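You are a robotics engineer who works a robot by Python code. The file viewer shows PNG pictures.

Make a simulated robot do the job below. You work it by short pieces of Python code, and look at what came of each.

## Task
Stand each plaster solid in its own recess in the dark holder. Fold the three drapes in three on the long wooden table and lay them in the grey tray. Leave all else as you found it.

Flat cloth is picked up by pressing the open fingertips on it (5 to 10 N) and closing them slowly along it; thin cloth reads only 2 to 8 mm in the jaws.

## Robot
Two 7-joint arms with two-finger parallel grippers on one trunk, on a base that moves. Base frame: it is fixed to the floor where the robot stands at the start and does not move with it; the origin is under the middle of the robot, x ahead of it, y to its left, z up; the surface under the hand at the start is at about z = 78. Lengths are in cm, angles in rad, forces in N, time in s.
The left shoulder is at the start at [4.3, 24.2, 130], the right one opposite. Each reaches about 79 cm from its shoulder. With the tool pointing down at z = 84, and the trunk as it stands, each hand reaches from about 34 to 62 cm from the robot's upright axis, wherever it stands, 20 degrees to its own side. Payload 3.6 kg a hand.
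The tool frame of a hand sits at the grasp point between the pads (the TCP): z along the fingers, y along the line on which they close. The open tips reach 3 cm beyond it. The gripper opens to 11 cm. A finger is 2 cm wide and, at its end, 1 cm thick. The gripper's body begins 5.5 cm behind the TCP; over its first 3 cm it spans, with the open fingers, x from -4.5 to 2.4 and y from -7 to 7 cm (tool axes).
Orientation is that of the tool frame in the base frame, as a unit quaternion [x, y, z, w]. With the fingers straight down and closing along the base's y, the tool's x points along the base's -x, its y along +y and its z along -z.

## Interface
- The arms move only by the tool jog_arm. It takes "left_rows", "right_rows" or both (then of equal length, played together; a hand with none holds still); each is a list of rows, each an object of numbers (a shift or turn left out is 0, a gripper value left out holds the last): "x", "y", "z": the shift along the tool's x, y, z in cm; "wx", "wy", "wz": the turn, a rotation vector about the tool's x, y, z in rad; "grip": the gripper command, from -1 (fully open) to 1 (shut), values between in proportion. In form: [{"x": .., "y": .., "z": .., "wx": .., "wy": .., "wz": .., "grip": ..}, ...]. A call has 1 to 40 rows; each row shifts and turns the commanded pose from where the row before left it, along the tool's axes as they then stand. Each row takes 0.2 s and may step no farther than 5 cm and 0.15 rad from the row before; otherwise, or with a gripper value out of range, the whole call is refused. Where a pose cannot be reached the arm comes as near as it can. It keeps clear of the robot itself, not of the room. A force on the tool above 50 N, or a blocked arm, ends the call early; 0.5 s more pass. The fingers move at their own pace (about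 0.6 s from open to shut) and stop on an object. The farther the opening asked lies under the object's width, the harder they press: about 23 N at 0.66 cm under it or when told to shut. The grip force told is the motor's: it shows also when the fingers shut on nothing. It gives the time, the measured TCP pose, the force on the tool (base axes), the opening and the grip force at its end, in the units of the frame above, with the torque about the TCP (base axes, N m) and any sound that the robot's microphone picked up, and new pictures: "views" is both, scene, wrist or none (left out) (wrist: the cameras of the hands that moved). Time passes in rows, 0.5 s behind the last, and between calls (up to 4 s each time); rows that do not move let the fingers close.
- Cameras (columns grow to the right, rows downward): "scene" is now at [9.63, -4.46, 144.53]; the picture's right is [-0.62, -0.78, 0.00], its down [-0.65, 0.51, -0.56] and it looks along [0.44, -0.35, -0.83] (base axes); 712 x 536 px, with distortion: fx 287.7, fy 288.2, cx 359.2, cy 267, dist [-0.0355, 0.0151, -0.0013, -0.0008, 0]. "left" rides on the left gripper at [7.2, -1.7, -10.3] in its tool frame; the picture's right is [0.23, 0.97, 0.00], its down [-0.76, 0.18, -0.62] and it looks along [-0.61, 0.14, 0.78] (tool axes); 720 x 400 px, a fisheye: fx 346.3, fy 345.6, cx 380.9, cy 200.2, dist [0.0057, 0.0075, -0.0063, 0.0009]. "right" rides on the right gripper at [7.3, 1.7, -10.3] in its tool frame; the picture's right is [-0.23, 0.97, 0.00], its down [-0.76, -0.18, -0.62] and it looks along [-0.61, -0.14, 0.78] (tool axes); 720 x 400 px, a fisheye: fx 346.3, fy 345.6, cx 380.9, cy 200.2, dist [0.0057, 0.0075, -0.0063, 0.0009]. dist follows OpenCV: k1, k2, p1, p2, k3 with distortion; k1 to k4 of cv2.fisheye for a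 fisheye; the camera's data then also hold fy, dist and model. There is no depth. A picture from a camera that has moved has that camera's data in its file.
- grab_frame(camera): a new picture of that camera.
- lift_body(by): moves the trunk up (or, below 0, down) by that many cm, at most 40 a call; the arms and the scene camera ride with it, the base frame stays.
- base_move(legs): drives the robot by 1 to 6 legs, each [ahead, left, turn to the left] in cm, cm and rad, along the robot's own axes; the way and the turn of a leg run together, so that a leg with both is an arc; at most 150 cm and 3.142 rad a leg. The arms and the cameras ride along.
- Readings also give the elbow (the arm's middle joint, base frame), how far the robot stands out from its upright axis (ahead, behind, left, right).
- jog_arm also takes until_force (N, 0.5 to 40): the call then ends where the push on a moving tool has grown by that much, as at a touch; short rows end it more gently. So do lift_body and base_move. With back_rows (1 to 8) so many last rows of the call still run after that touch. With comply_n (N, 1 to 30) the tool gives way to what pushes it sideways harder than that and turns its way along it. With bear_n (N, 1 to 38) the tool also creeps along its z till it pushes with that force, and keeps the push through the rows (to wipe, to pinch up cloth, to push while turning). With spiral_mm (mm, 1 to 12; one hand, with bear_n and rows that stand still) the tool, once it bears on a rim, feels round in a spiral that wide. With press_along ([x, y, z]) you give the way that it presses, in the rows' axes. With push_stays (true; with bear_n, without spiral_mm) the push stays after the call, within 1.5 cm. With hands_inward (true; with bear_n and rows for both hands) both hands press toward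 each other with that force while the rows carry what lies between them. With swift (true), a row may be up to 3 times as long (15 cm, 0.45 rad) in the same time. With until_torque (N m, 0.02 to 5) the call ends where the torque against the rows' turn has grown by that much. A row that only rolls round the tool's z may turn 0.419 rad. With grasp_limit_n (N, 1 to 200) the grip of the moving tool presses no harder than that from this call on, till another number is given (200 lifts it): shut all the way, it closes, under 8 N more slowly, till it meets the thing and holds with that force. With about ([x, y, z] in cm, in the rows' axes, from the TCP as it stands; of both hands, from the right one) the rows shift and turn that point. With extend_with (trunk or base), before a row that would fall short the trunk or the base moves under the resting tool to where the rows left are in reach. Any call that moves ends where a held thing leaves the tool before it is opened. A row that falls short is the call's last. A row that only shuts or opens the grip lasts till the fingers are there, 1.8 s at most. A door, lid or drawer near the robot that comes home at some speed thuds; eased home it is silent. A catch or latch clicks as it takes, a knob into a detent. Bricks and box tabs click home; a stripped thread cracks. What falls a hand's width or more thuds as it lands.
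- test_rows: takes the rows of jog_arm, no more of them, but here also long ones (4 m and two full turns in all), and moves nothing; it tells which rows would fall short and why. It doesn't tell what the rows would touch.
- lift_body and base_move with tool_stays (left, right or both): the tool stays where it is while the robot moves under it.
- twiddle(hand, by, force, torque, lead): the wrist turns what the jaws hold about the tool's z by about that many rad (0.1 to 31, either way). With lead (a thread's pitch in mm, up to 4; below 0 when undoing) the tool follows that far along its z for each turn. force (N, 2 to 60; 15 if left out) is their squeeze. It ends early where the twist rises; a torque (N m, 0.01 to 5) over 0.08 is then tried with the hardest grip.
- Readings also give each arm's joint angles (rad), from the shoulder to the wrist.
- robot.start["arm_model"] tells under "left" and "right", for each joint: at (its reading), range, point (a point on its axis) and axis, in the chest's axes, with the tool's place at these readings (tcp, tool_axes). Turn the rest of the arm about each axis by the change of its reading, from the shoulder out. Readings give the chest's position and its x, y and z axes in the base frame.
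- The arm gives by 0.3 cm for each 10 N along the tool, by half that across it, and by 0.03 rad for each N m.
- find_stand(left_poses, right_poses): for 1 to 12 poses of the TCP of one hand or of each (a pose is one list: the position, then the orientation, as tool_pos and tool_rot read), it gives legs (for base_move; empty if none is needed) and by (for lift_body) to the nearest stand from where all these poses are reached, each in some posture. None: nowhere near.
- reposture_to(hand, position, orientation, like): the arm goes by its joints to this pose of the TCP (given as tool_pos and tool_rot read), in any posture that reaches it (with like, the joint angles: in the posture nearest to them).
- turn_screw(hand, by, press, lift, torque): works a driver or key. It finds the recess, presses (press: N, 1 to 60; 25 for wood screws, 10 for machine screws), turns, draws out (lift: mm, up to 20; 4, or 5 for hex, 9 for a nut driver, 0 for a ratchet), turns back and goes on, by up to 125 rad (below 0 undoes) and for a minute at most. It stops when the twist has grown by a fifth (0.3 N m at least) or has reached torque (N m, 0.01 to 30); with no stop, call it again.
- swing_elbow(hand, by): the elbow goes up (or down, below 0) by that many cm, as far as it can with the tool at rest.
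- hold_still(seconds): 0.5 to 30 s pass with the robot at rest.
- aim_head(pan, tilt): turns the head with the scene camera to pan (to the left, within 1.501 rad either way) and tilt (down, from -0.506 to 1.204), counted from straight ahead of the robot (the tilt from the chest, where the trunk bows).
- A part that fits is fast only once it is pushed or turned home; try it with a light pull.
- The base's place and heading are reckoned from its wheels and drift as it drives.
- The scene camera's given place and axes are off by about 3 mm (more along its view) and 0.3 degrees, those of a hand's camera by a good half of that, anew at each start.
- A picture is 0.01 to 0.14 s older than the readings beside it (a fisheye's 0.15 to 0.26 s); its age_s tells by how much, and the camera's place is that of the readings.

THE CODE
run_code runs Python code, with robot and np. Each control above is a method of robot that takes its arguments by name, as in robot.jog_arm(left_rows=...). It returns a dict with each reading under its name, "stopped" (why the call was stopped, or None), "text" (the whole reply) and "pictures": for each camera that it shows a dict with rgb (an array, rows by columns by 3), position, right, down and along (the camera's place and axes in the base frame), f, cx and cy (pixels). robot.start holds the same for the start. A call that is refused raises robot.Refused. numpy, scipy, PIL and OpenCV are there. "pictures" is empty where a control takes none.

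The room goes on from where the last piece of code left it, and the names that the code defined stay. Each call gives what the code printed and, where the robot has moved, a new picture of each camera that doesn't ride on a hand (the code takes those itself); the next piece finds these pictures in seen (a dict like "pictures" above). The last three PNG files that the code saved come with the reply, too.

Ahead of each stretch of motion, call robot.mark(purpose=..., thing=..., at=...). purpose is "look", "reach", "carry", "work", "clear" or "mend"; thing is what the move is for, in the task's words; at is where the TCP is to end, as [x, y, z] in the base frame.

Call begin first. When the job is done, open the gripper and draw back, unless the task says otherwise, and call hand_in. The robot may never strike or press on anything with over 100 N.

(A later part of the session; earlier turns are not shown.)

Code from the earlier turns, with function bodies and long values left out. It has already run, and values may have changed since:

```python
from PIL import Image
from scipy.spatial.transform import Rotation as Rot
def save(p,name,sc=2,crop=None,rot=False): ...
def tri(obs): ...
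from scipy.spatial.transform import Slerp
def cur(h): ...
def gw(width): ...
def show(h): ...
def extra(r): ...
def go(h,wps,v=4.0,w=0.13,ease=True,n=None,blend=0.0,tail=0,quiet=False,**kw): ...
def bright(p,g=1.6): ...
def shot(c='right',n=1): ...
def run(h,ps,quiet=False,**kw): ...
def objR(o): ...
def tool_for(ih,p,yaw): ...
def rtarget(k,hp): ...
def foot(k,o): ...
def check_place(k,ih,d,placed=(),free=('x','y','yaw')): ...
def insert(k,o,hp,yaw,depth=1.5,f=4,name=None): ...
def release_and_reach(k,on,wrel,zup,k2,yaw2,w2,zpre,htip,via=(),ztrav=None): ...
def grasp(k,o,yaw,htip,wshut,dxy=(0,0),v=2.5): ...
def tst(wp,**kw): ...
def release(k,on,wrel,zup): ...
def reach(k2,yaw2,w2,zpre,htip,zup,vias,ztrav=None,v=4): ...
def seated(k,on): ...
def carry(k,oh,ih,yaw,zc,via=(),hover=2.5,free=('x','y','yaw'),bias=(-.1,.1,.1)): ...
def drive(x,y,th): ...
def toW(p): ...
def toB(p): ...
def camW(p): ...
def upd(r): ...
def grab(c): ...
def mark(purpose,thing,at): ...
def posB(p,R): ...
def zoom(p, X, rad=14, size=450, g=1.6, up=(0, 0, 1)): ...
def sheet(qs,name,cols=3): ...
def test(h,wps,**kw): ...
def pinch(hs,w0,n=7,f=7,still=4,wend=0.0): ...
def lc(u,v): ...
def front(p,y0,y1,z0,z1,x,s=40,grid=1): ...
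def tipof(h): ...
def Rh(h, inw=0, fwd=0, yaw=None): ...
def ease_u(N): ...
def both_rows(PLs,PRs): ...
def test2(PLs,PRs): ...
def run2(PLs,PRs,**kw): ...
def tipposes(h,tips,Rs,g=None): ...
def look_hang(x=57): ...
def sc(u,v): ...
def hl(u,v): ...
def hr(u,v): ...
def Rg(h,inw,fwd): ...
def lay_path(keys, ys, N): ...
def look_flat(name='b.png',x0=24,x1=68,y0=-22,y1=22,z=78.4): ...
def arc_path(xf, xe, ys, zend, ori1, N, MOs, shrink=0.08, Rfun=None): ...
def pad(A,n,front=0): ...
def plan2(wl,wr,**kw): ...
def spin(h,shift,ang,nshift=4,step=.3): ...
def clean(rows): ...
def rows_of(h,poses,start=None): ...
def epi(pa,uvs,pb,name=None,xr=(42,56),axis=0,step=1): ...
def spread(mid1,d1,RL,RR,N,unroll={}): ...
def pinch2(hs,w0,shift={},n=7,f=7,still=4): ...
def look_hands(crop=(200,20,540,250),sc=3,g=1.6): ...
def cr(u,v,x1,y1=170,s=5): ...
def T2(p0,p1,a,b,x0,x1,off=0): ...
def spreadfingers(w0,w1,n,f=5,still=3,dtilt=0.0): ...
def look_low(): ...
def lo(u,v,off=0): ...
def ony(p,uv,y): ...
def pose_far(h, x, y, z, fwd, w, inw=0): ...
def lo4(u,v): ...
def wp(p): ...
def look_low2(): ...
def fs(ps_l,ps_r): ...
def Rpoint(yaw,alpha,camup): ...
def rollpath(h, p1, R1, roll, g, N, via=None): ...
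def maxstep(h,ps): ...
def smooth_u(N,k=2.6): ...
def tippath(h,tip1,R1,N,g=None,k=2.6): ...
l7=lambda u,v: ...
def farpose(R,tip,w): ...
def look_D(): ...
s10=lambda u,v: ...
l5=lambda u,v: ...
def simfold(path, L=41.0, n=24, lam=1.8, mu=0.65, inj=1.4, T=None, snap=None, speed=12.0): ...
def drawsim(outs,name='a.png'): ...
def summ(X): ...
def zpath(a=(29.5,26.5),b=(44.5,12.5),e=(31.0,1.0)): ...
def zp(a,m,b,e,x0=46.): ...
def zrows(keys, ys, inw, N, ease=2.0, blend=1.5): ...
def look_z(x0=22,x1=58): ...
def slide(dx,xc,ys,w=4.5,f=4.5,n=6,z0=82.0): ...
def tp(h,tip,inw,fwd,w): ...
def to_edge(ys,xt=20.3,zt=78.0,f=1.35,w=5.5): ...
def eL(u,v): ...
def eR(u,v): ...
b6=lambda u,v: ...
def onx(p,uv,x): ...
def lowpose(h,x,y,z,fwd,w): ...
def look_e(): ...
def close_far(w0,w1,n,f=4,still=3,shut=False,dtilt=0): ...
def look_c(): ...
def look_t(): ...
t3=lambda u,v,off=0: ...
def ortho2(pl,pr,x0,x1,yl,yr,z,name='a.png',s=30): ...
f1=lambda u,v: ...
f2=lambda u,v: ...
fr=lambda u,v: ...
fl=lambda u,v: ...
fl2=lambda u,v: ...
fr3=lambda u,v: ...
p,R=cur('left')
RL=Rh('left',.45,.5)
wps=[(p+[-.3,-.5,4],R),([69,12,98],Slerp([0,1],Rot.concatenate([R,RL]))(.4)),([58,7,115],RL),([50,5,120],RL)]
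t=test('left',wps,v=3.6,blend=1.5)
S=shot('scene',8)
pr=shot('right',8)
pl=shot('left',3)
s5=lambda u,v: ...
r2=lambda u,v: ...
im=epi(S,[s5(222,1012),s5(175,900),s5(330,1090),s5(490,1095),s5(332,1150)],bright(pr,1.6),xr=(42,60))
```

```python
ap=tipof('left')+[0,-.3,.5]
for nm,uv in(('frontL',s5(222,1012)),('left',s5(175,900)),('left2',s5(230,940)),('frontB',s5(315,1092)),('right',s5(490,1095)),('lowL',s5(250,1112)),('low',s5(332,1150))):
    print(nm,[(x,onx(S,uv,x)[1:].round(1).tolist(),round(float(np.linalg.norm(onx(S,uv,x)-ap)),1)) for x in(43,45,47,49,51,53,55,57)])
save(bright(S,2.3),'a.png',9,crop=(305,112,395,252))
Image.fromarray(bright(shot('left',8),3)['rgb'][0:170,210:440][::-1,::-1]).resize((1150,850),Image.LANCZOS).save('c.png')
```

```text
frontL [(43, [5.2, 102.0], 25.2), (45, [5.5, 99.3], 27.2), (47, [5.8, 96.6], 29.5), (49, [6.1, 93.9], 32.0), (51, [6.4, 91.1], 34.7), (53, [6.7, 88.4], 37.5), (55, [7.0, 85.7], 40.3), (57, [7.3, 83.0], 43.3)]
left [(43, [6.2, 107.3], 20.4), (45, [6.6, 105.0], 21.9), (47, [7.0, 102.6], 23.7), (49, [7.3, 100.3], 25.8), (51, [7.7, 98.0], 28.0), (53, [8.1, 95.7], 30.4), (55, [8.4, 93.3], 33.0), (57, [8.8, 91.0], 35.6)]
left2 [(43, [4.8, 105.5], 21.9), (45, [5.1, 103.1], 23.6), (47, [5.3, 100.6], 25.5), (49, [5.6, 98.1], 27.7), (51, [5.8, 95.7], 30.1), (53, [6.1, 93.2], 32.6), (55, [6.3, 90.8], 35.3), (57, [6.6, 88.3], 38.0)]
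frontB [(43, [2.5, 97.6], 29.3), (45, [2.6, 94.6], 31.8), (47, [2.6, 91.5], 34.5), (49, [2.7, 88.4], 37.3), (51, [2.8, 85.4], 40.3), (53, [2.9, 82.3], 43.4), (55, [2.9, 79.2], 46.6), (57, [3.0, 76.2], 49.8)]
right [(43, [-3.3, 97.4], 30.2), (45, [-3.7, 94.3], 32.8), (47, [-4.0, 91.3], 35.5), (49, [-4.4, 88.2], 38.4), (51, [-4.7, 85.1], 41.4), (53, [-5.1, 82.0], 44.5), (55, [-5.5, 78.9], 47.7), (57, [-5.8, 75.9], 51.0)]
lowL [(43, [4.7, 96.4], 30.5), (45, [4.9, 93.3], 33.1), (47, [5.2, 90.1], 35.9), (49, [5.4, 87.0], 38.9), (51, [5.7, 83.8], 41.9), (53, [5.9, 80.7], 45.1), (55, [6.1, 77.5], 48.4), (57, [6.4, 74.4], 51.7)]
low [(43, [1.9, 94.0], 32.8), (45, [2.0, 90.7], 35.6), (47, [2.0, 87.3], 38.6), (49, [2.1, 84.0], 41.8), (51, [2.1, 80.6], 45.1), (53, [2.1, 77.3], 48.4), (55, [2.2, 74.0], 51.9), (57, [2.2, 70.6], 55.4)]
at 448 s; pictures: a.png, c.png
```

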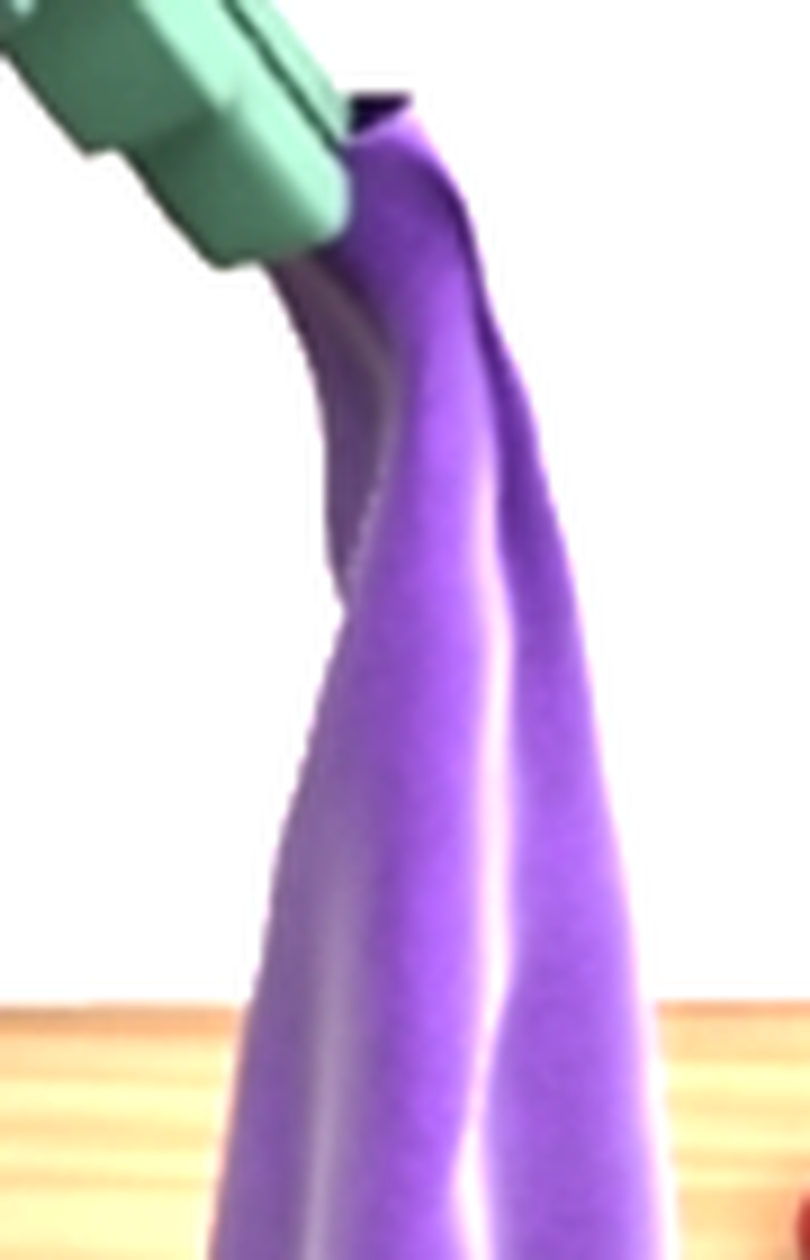

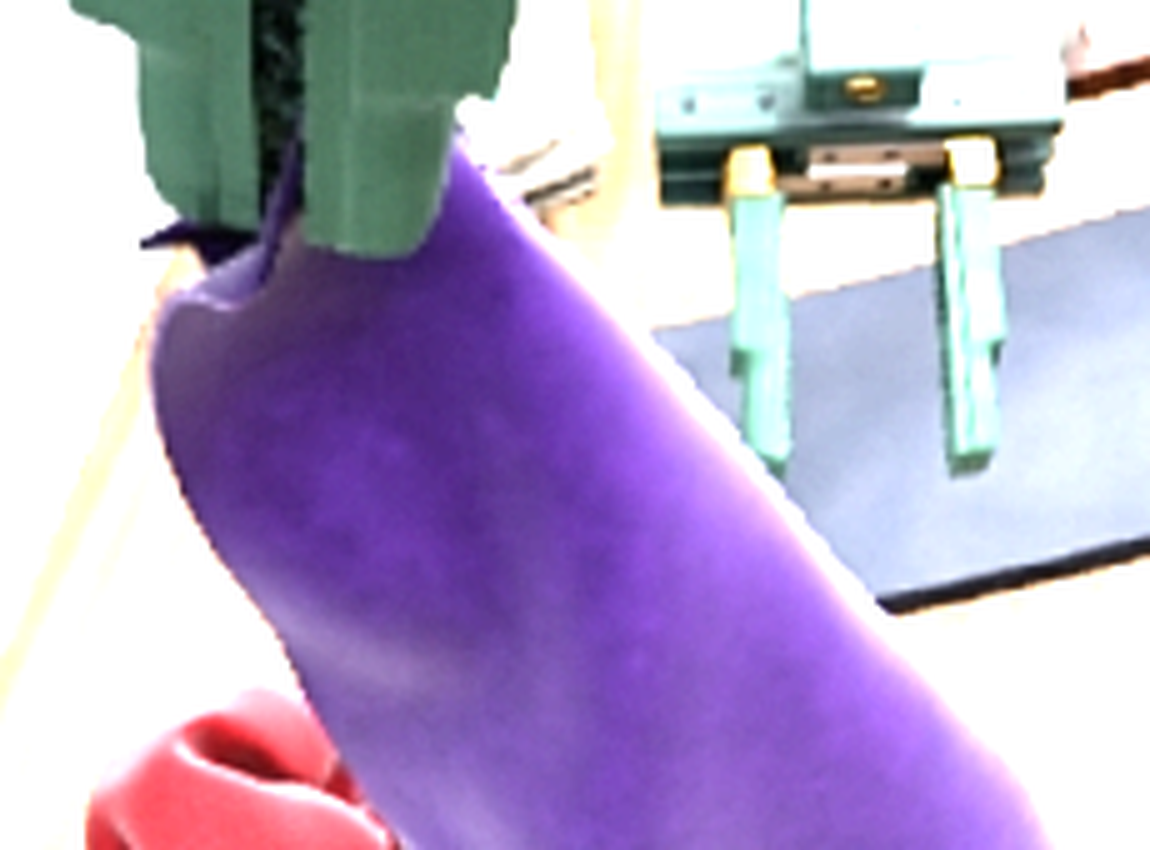

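```python
p0,R0_=cur('left');ps=[(p0,R0_*Rot.from_rotvec([0,0,1.8*u]),1.0) for u in smooth_u(9,2.5)]
print(maxstep('left',ps));t=robot.test_rows(left_rows=rows_of('left',ps))['text'];print(t[:200])
if 'every row' in t:
    mark('work','purple drape',p0);run('left',ps)
```

```text
(np.float64(0.24324324324324348), np.float64(0.0))
every row is in reach
t 450.3 stop None left pos [50.06, 5.02, 127.68] rot [0.9318, -0.1649, 0.2628, 0.1884] F [-0.03, 0.2, -1.0] T [-0.06, -0.03, 0.01] w 0.21 gf 23.1 q [1.798, 0.454, -1.007, 1.831, 2.087, -1.936, -1.494] elb [37.12, 37.07, 126.91] chest [6.4, 1.46, 122.32]
  >> left joints allow a turn about the tool's z of: [1.92, -5.411]
at 450 s; pictures: scene
```

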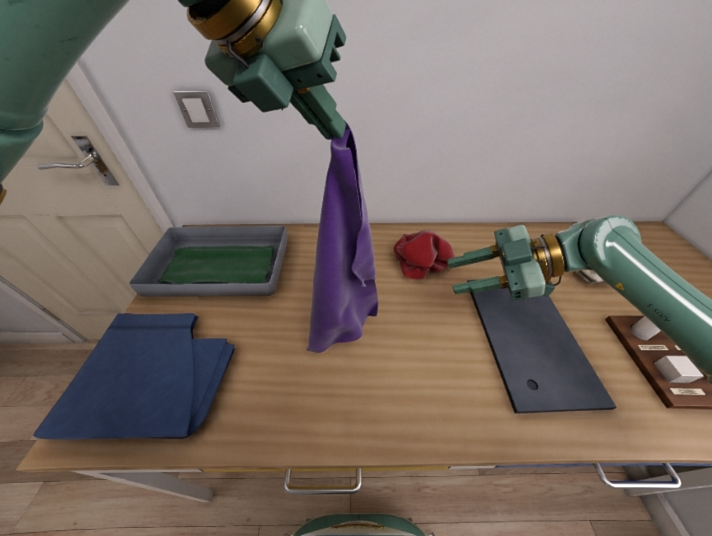

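```python
def lookH(h='right'):
    S=shot('scene',6);p=shot(h,6)
    save(bright(S,1.9),'a.png',5,crop=(270,100,450,360))
    Image.fromarray(bright(p,1.7)['rgb'][::-1,::-1]).resize((1440,800),Image.LANCZOS).save('b.png');return S,p
s5=lambda u,v:(270+u/5-.5,100+v/5-.5)
S,pr=lookH()
```

```text
at 451 s; pictures: a.png, b.png
```

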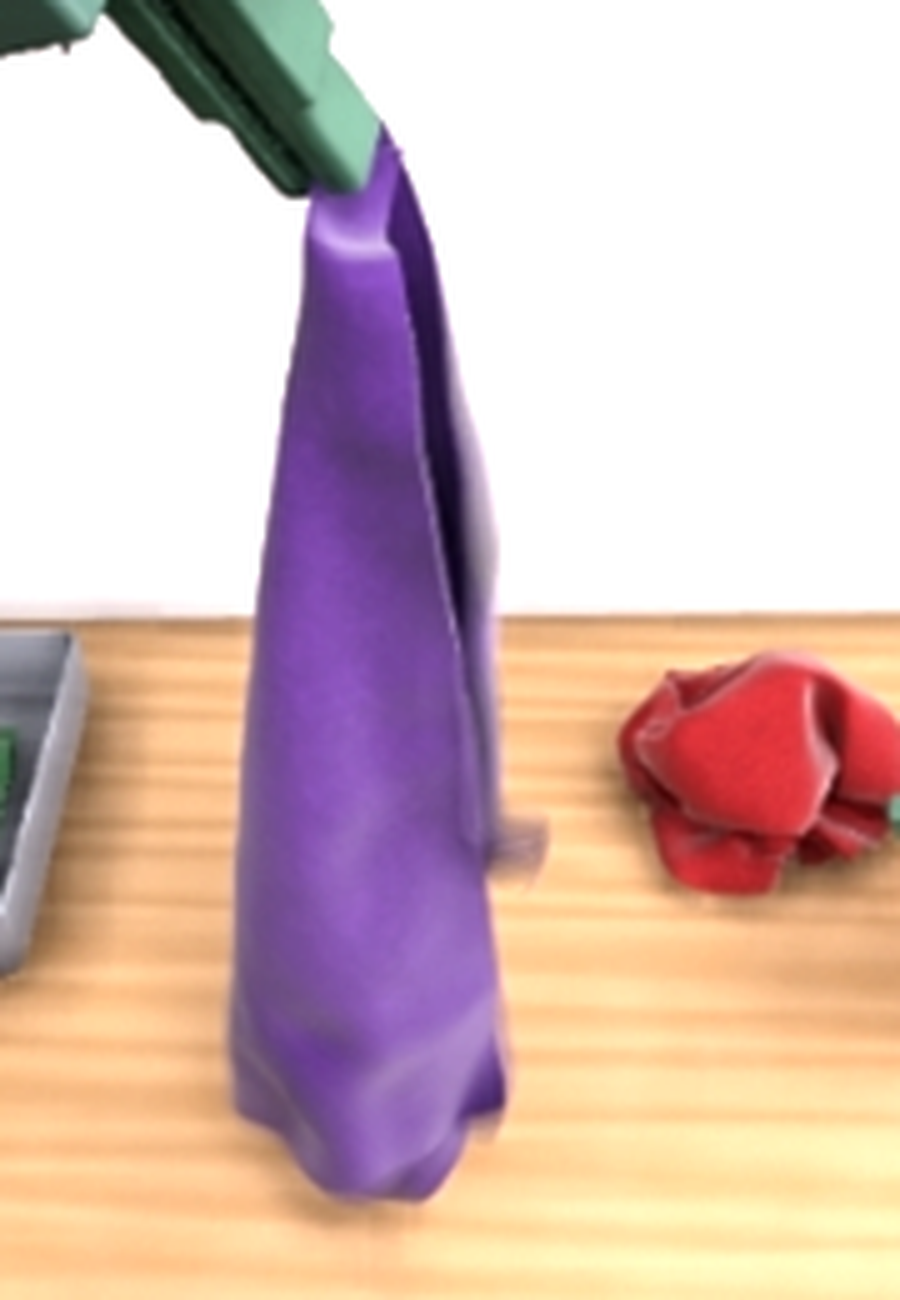

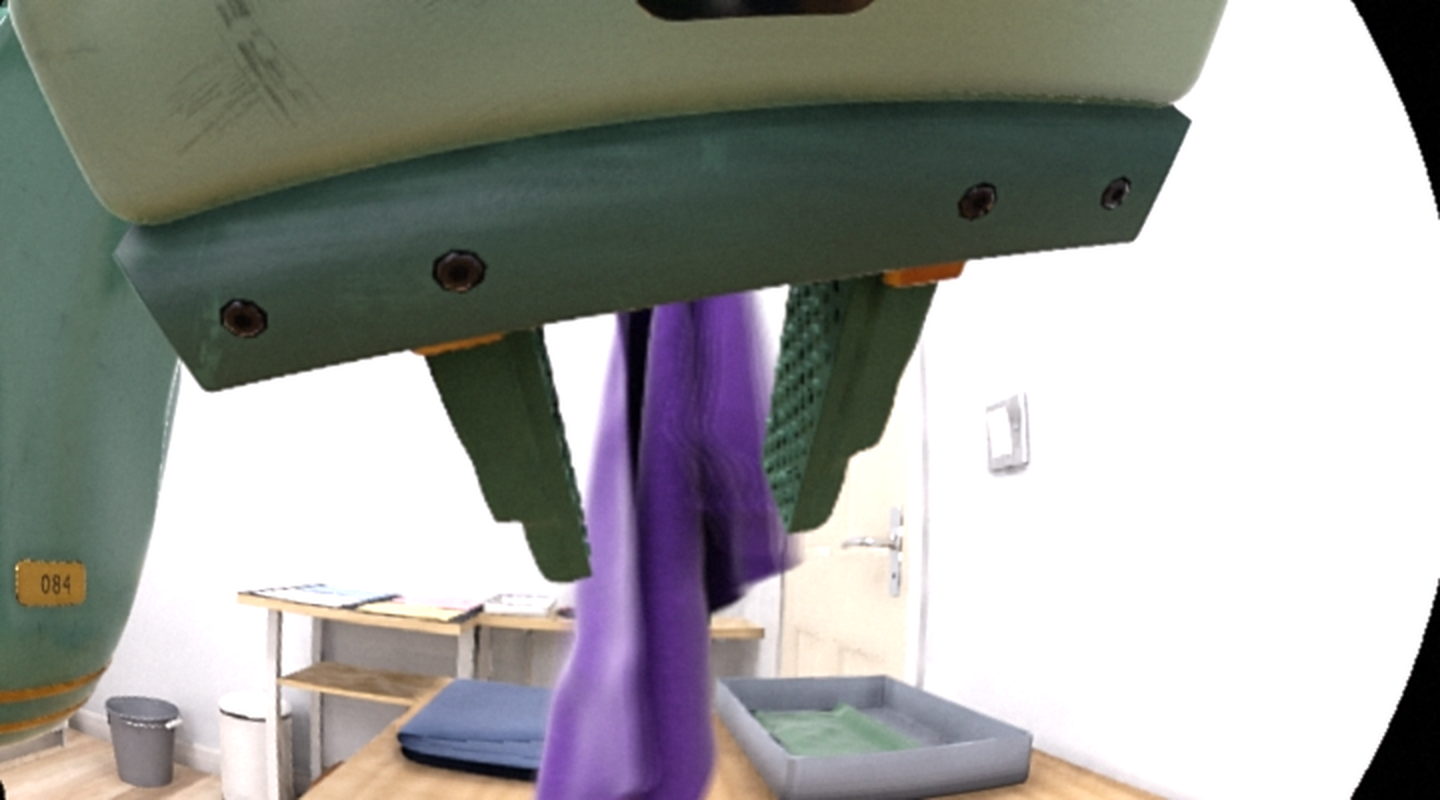

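```python
S,pr=lookH()
Image.fromarray(bright(pr,2.2)['rgb'][0:270,280:490][::-1,::-1]).resize((1050,1350),Image.LANCZOS).save('b.png')
```

```text
at 456 s; pictures: a.png, b.png
```

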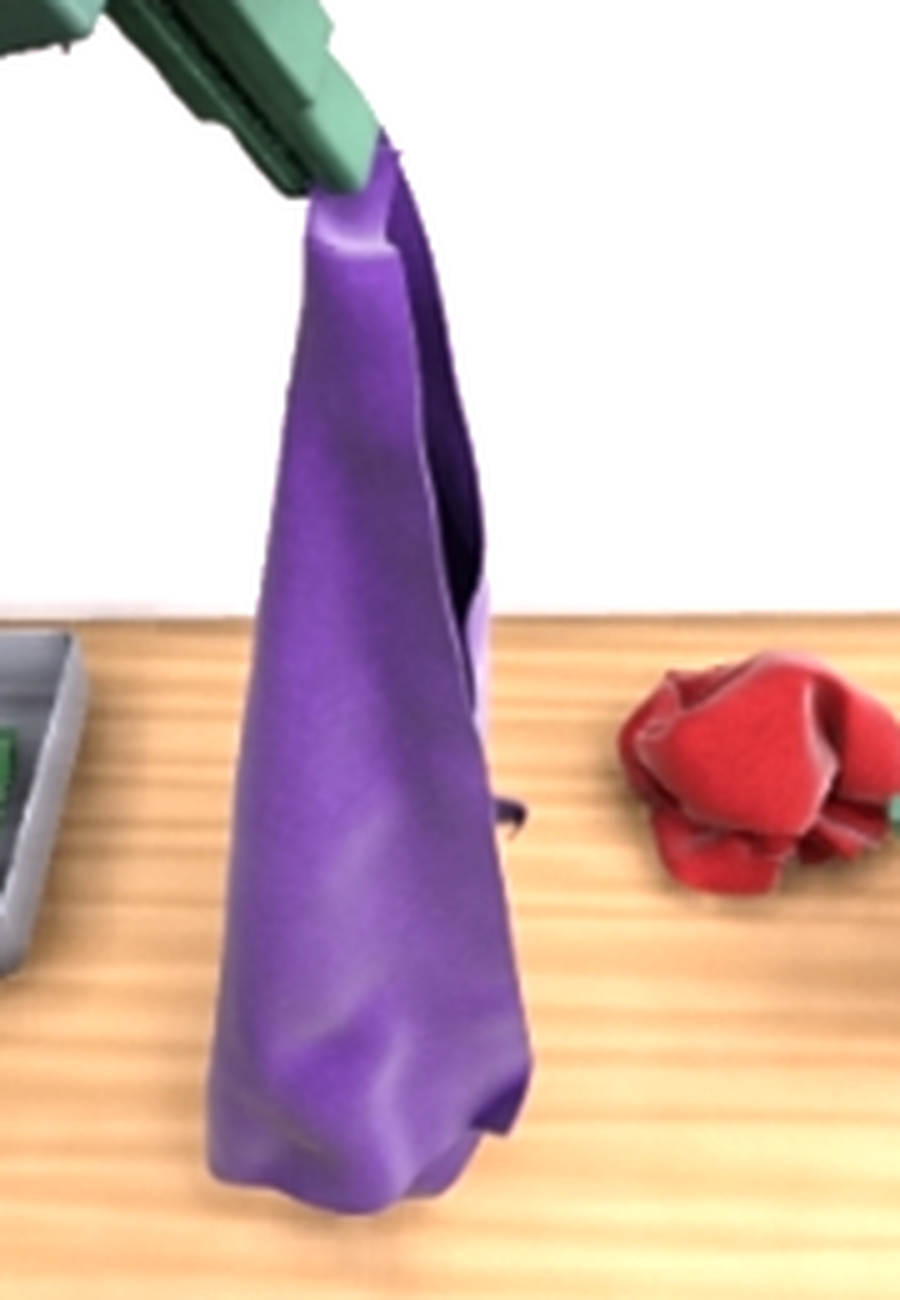

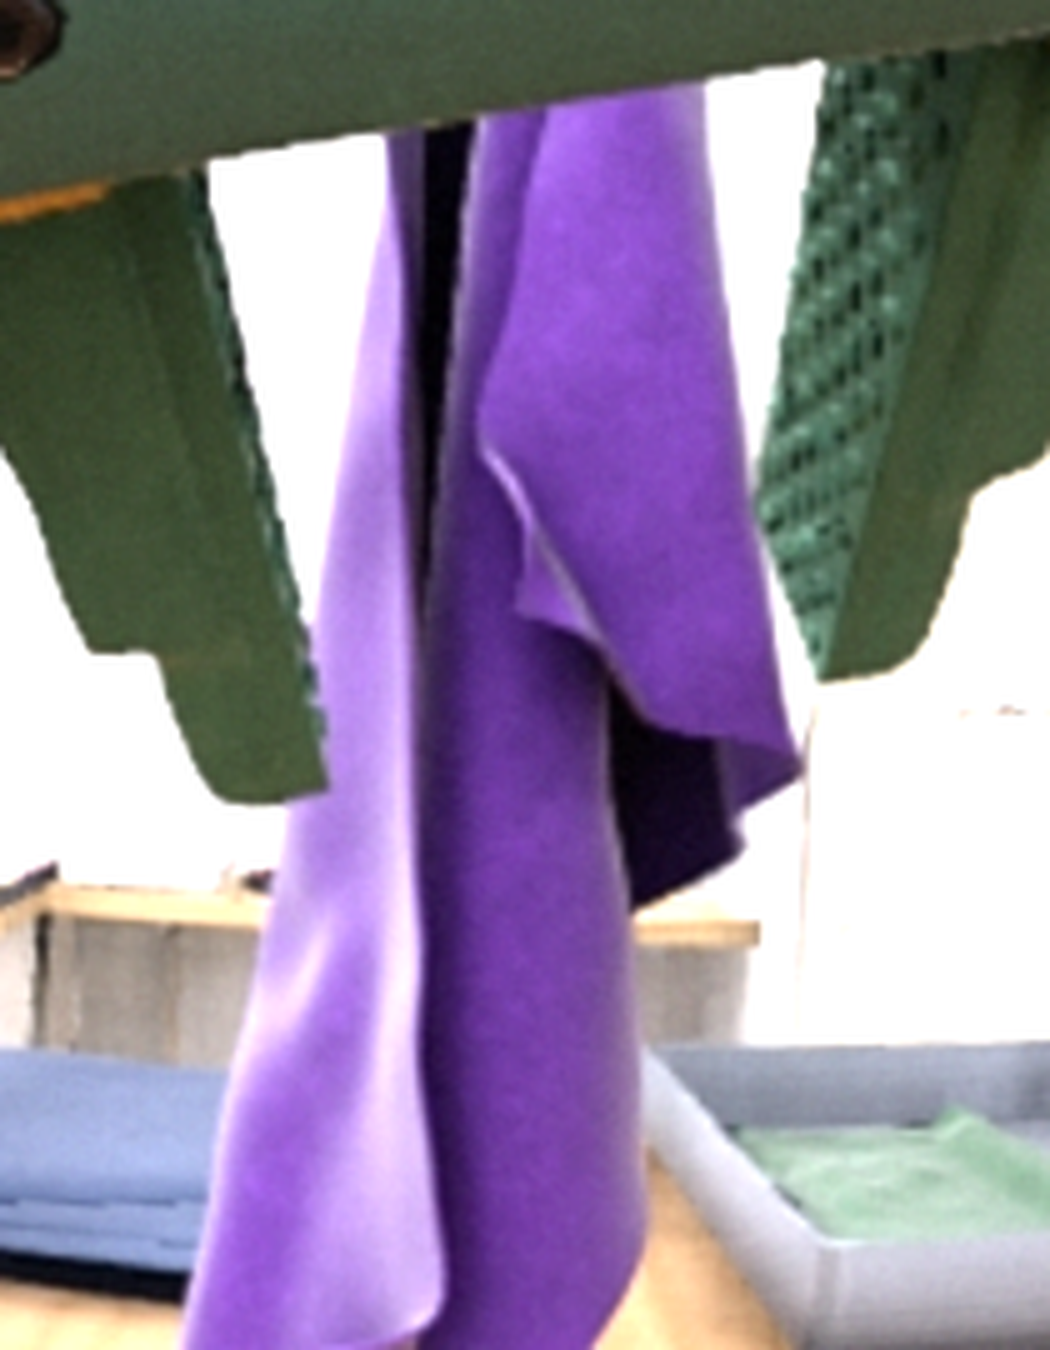

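```python
r5=lambda u,v:(490-u/5-.5,270-v/5-.5)
Sa,Pa=S,pr
im=epi(S,[s5(527,815),s5(508,838),s5(497,802),s5(484,560),s5(490,700),s5(512,1135)],bright(pr,2.2),xr=(46,58));Image.fromarray(im[0:270,280:490][::-1,::-1]).resize((1050,1350),Image.LANCZOS).save('c.png')
save(bright(S,2.6),'a.png',16,crop=(345,200,395,285))
for nm,uv in(('B',(515,612)),('e1',(480,430)),('e2',(540,110)),('h1',(600,645)),('h2',(640,710)),('h3',(720,735)),('h4',(800,770)),('h5',(745,850)),('h6',(632,910))):
    print(nm,[ony(pr,r5(*uv),y).round(1).tolist() for y in(-2,0,2,4,6)])
```

```text
B [[51.1, -2.0, 101.8], [51.3, 0.0, 101.9], [51.5, 2.0, 102.0], [51.7, 4.0, 102.2], [51.8, 6.0, 102.3]]
e1 [[50.4, -2.0, 104.8], [50.5, 0.0, 105.1], [50.6, 2.0, 105.5], [50.8, 4.0, 105.8], [50.9, 6.0, 106.2]]
e2 [[51.1, -2.0, 110.6], [51.3, 0.0, 111.3], [51.5, 2.0, 112.1], [51.6, 4.0, 112.8], [51.8, 6.0, 113.6]]
h1 [[52.6, -2.0, 101.3], [52.9, 0.0, 101.4], [53.1, 2.0, 101.5], [53.4, 4.0, 101.6], [53.7, 6.0, 101.7]]
h2 [[53.3, -2.0, 100.2], [53.6, 0.0, 100.3], [54.0, 2.0, 100.3], [54.3, 4.0, 100.3], [54.6, 6.0, 100.3]]
h3 [[54.7, -2.0, 99.9], [55.1, 0.0, 99.9], [55.5, 2.0, 99.9], [55.9, 4.0, 99.9], [56.4, 6.0, 99.9]]
h4 [[56.1, -2.0, 99.3], [56.6, 0.0, 99.3], [57.1, 2.0, 99.2], [57.6, 4.0, 99.2], [58.2, 6.0, 99.2]]
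h5 [[55.2, -2.0, 97.9], [55.7, 0.0, 97.8], [56.1, 2.0, 97.7], [56.6, 4.0, 97.5], [57.0, 6.0, 97.4]]
h6 [[53.3, -2.0, 96.9], [53.7, 0.0, 96.7], [54.0, 2.0, 96.5], [54.3, 4.0, 96.2], [54.6, 6.0, 96.0]]
at 456 s; pictures: c.png, a.png
```

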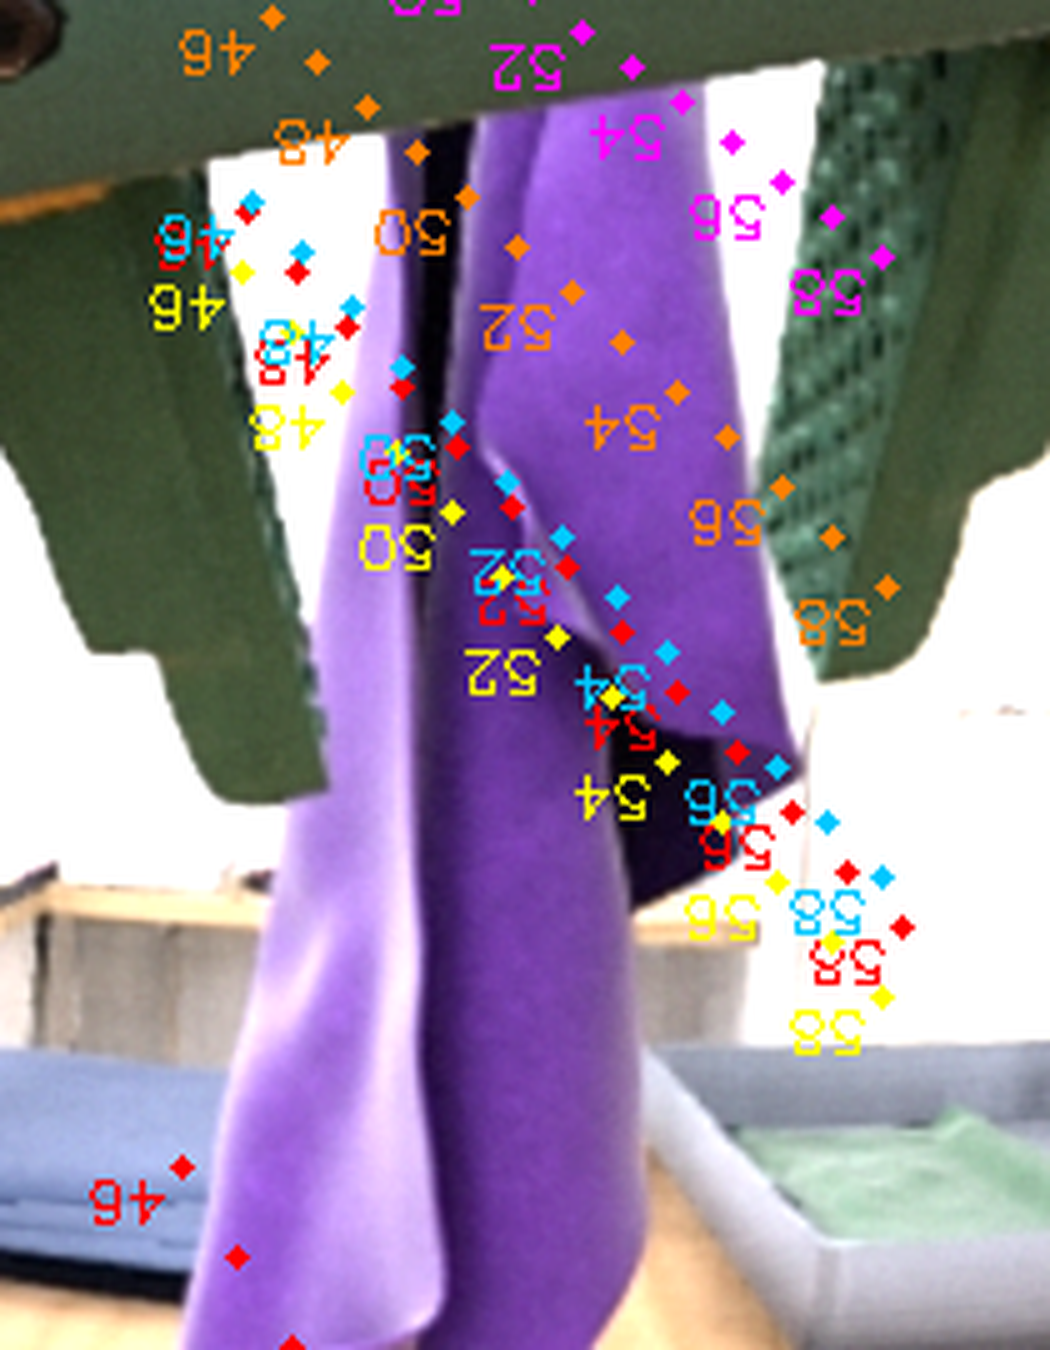

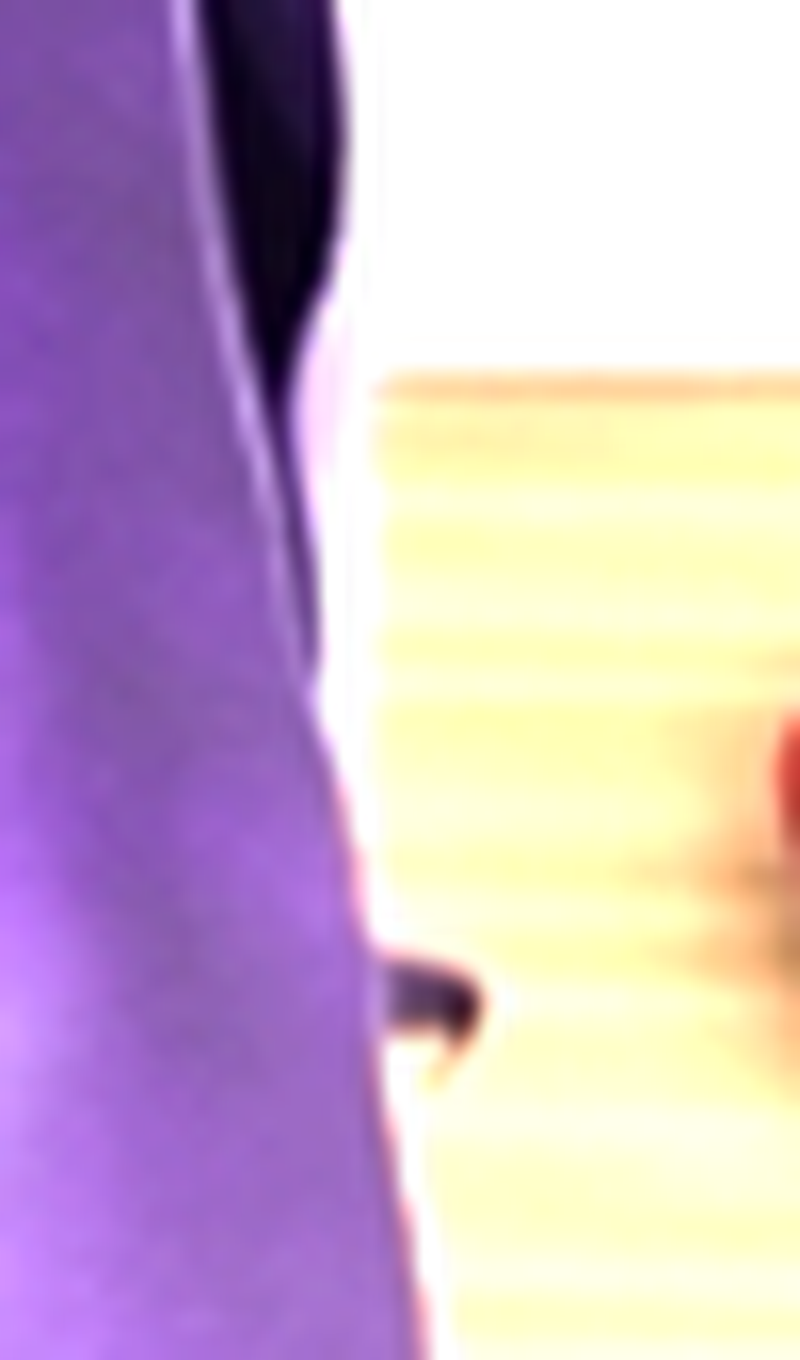

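```python
RG=Rot.from_euler('z',-.7)*Rh('right',1.25,0);zt=RG.apply([0,0,1]);print(zt)
tipT=np.array([53.0,-.8,102.4]);pre=tipT-9*zt
t=test('right',[(pre,RG,gw(3.2)),(tipT-3*zt,RG)],v=3)
if 'every row' in t:
    mark('reach','purple drape',pre);go('right',[(pre,RG,gw(3.2))],v=3)
    S,pr=lookH();Image.fromarray(bright(pr,2.2)['rgb'][0:270,250:510][::-1,::-1]).resize((1300,1350),Image.LANCZOS).save('b.png')
```

```text
[ 0.611  0.726 -0.315]
10 rows: every row is in reach
t 459.8 stop None right pos [47.49, -7.34, 105.28] rot [-0.3423, 0.735, 0.2488, 0.5297] F [-0.79, -0.91, -1.0] T [0.14, -0.12, -0.01] w 3.15 gf 0.1 q [0.48, 0.716, -0.576, 2.309, 1.012, -0.925, 0.386] elb [19.3, -41.98, 100.0] chest [6.4, 1.44, 122.32]
  >> right joints allow a turn about the tool's z of: [2.967, -5.411]
at 460 s; pictures: scene, a.png, b.png
```

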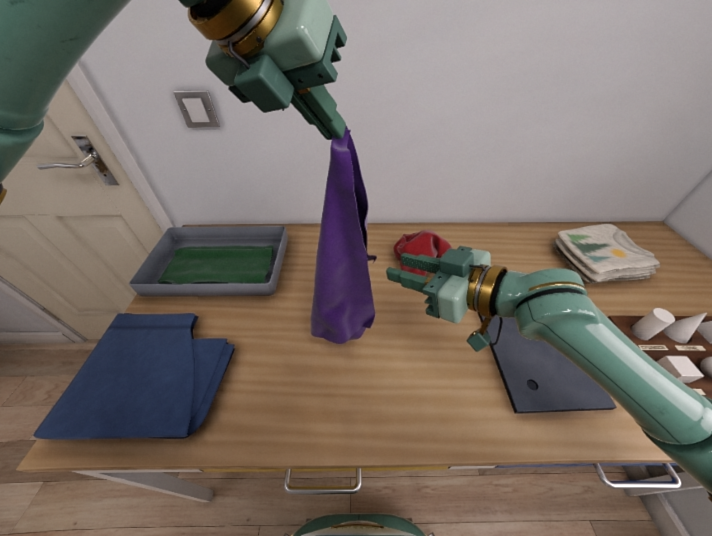

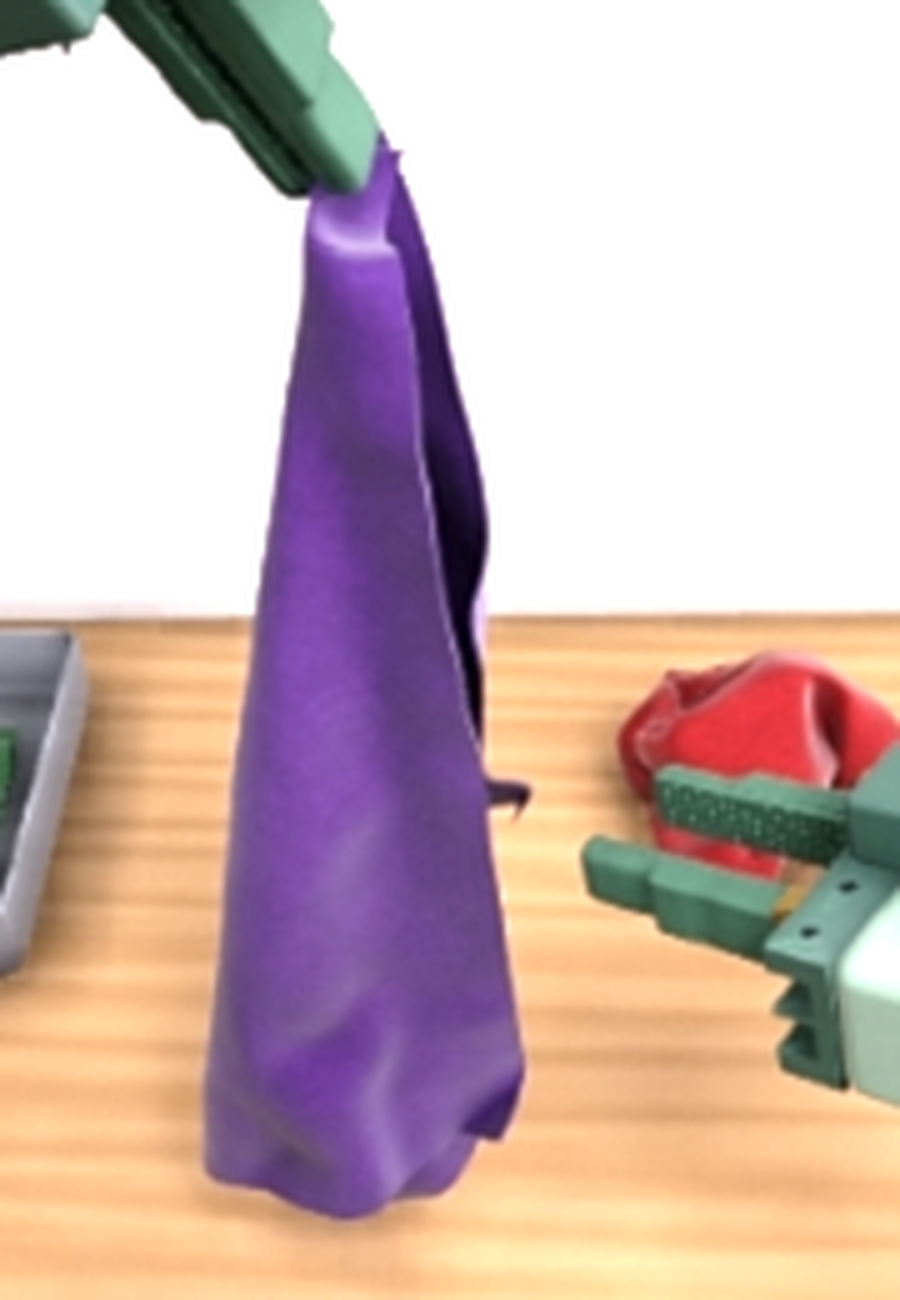

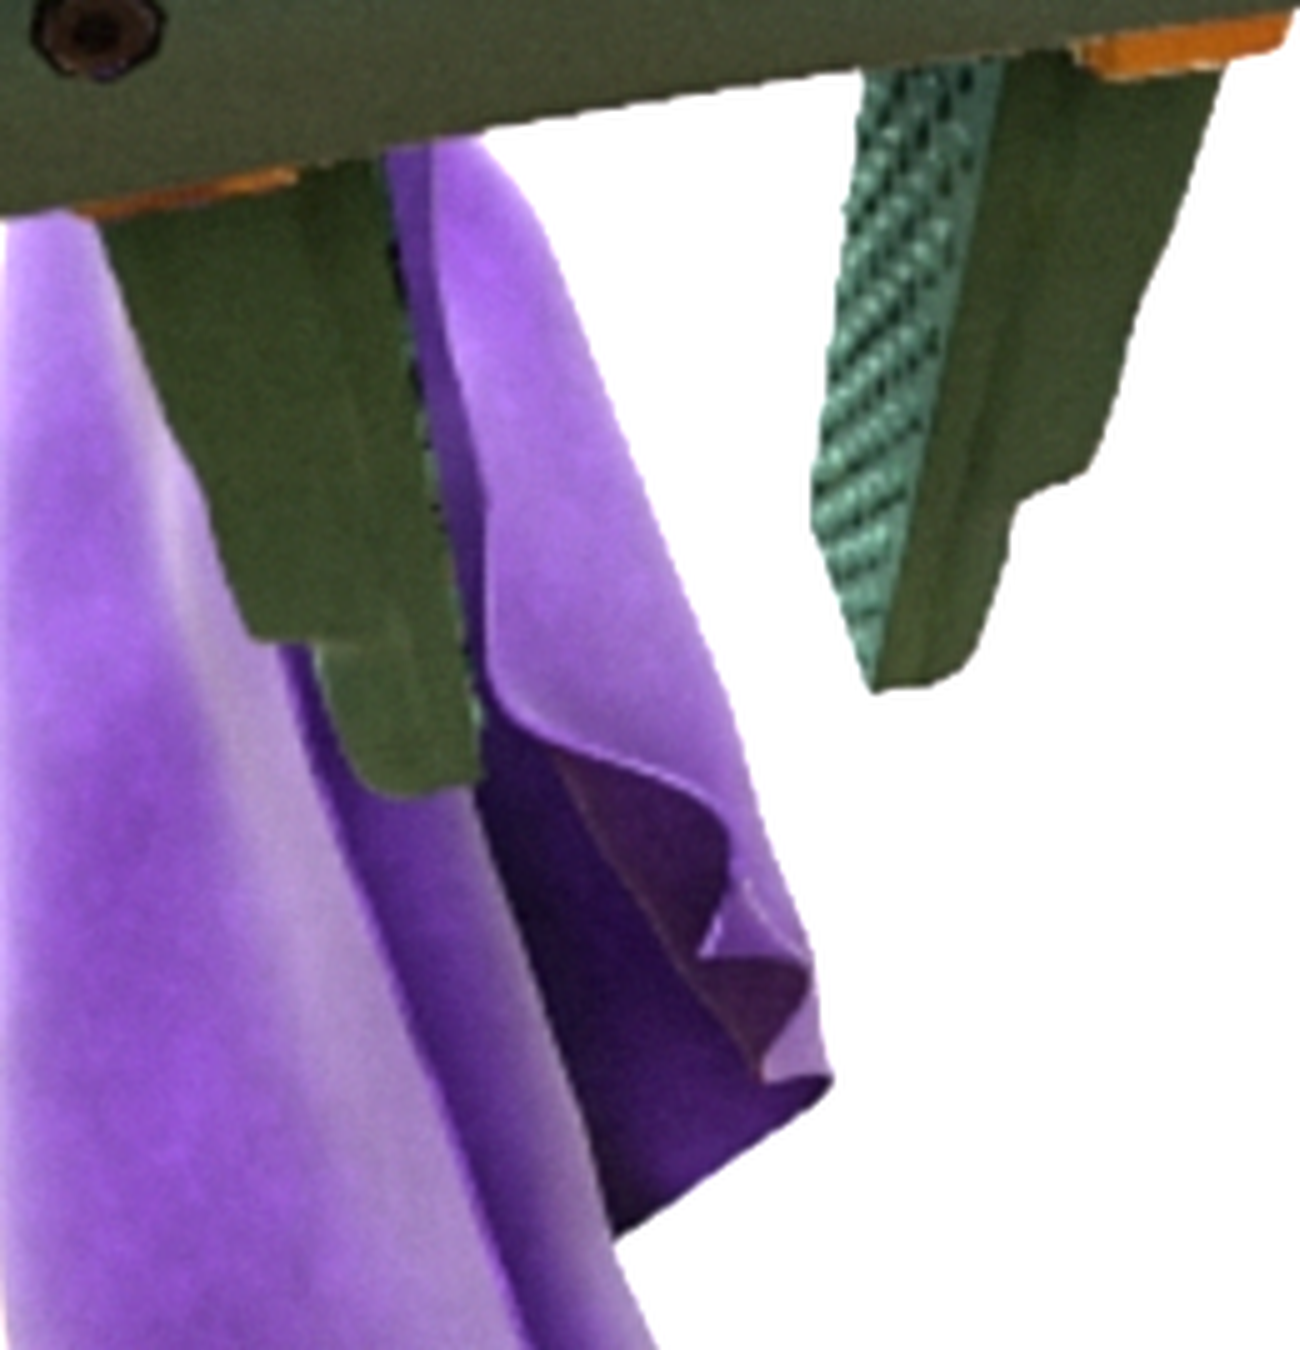

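```python
S,pr=lookH();Image.fromarray(bright(pr,2.2)['rgb'][0:270,250:510][::-1,::-1]).resize((1300,1350),Image.LANCZOS).save('b.png')
save(bright(S,2.2),'a.png',20,crop=(355,235,400,285))
r5=lambda u,v:(510-u/5-.5,270-v/5-.5)
def tl(h,X): p,R=cur(h);return R.inv().apply(np.array(X)-p).round(2)
im=epi(S,[s5(515,818),s5(530,792),s5(490,780),s5(487,520),s5(476,640)],bright(pr,2.2),xr=(48,57));Image.fromarray(im[0:270,250:510][::-1,::-1]).resize((1300,1350),Image.LANCZOS).save('c.png')
for a,b in(((515,818),(700,955)),((530,792),(808,975))):
    X,e_=tri([(S,s5(*a)),(pr,r5(*b))]);print(X,e_,tl('right',X))
```

```text
[ 53.198  -1.078 101.39 ] [array([ 0.2, -0.4]), array([ 1., -1.])] [ 1.02 -0.37  9.26]
[ 54.704  -1.566 100.97 ] [array([-0.5,  0.6]), array([-1.4,  1.8])] [ 1.23 -1.84  9.95]
at 460 s; pictures: b.png, a.png, c.png
```

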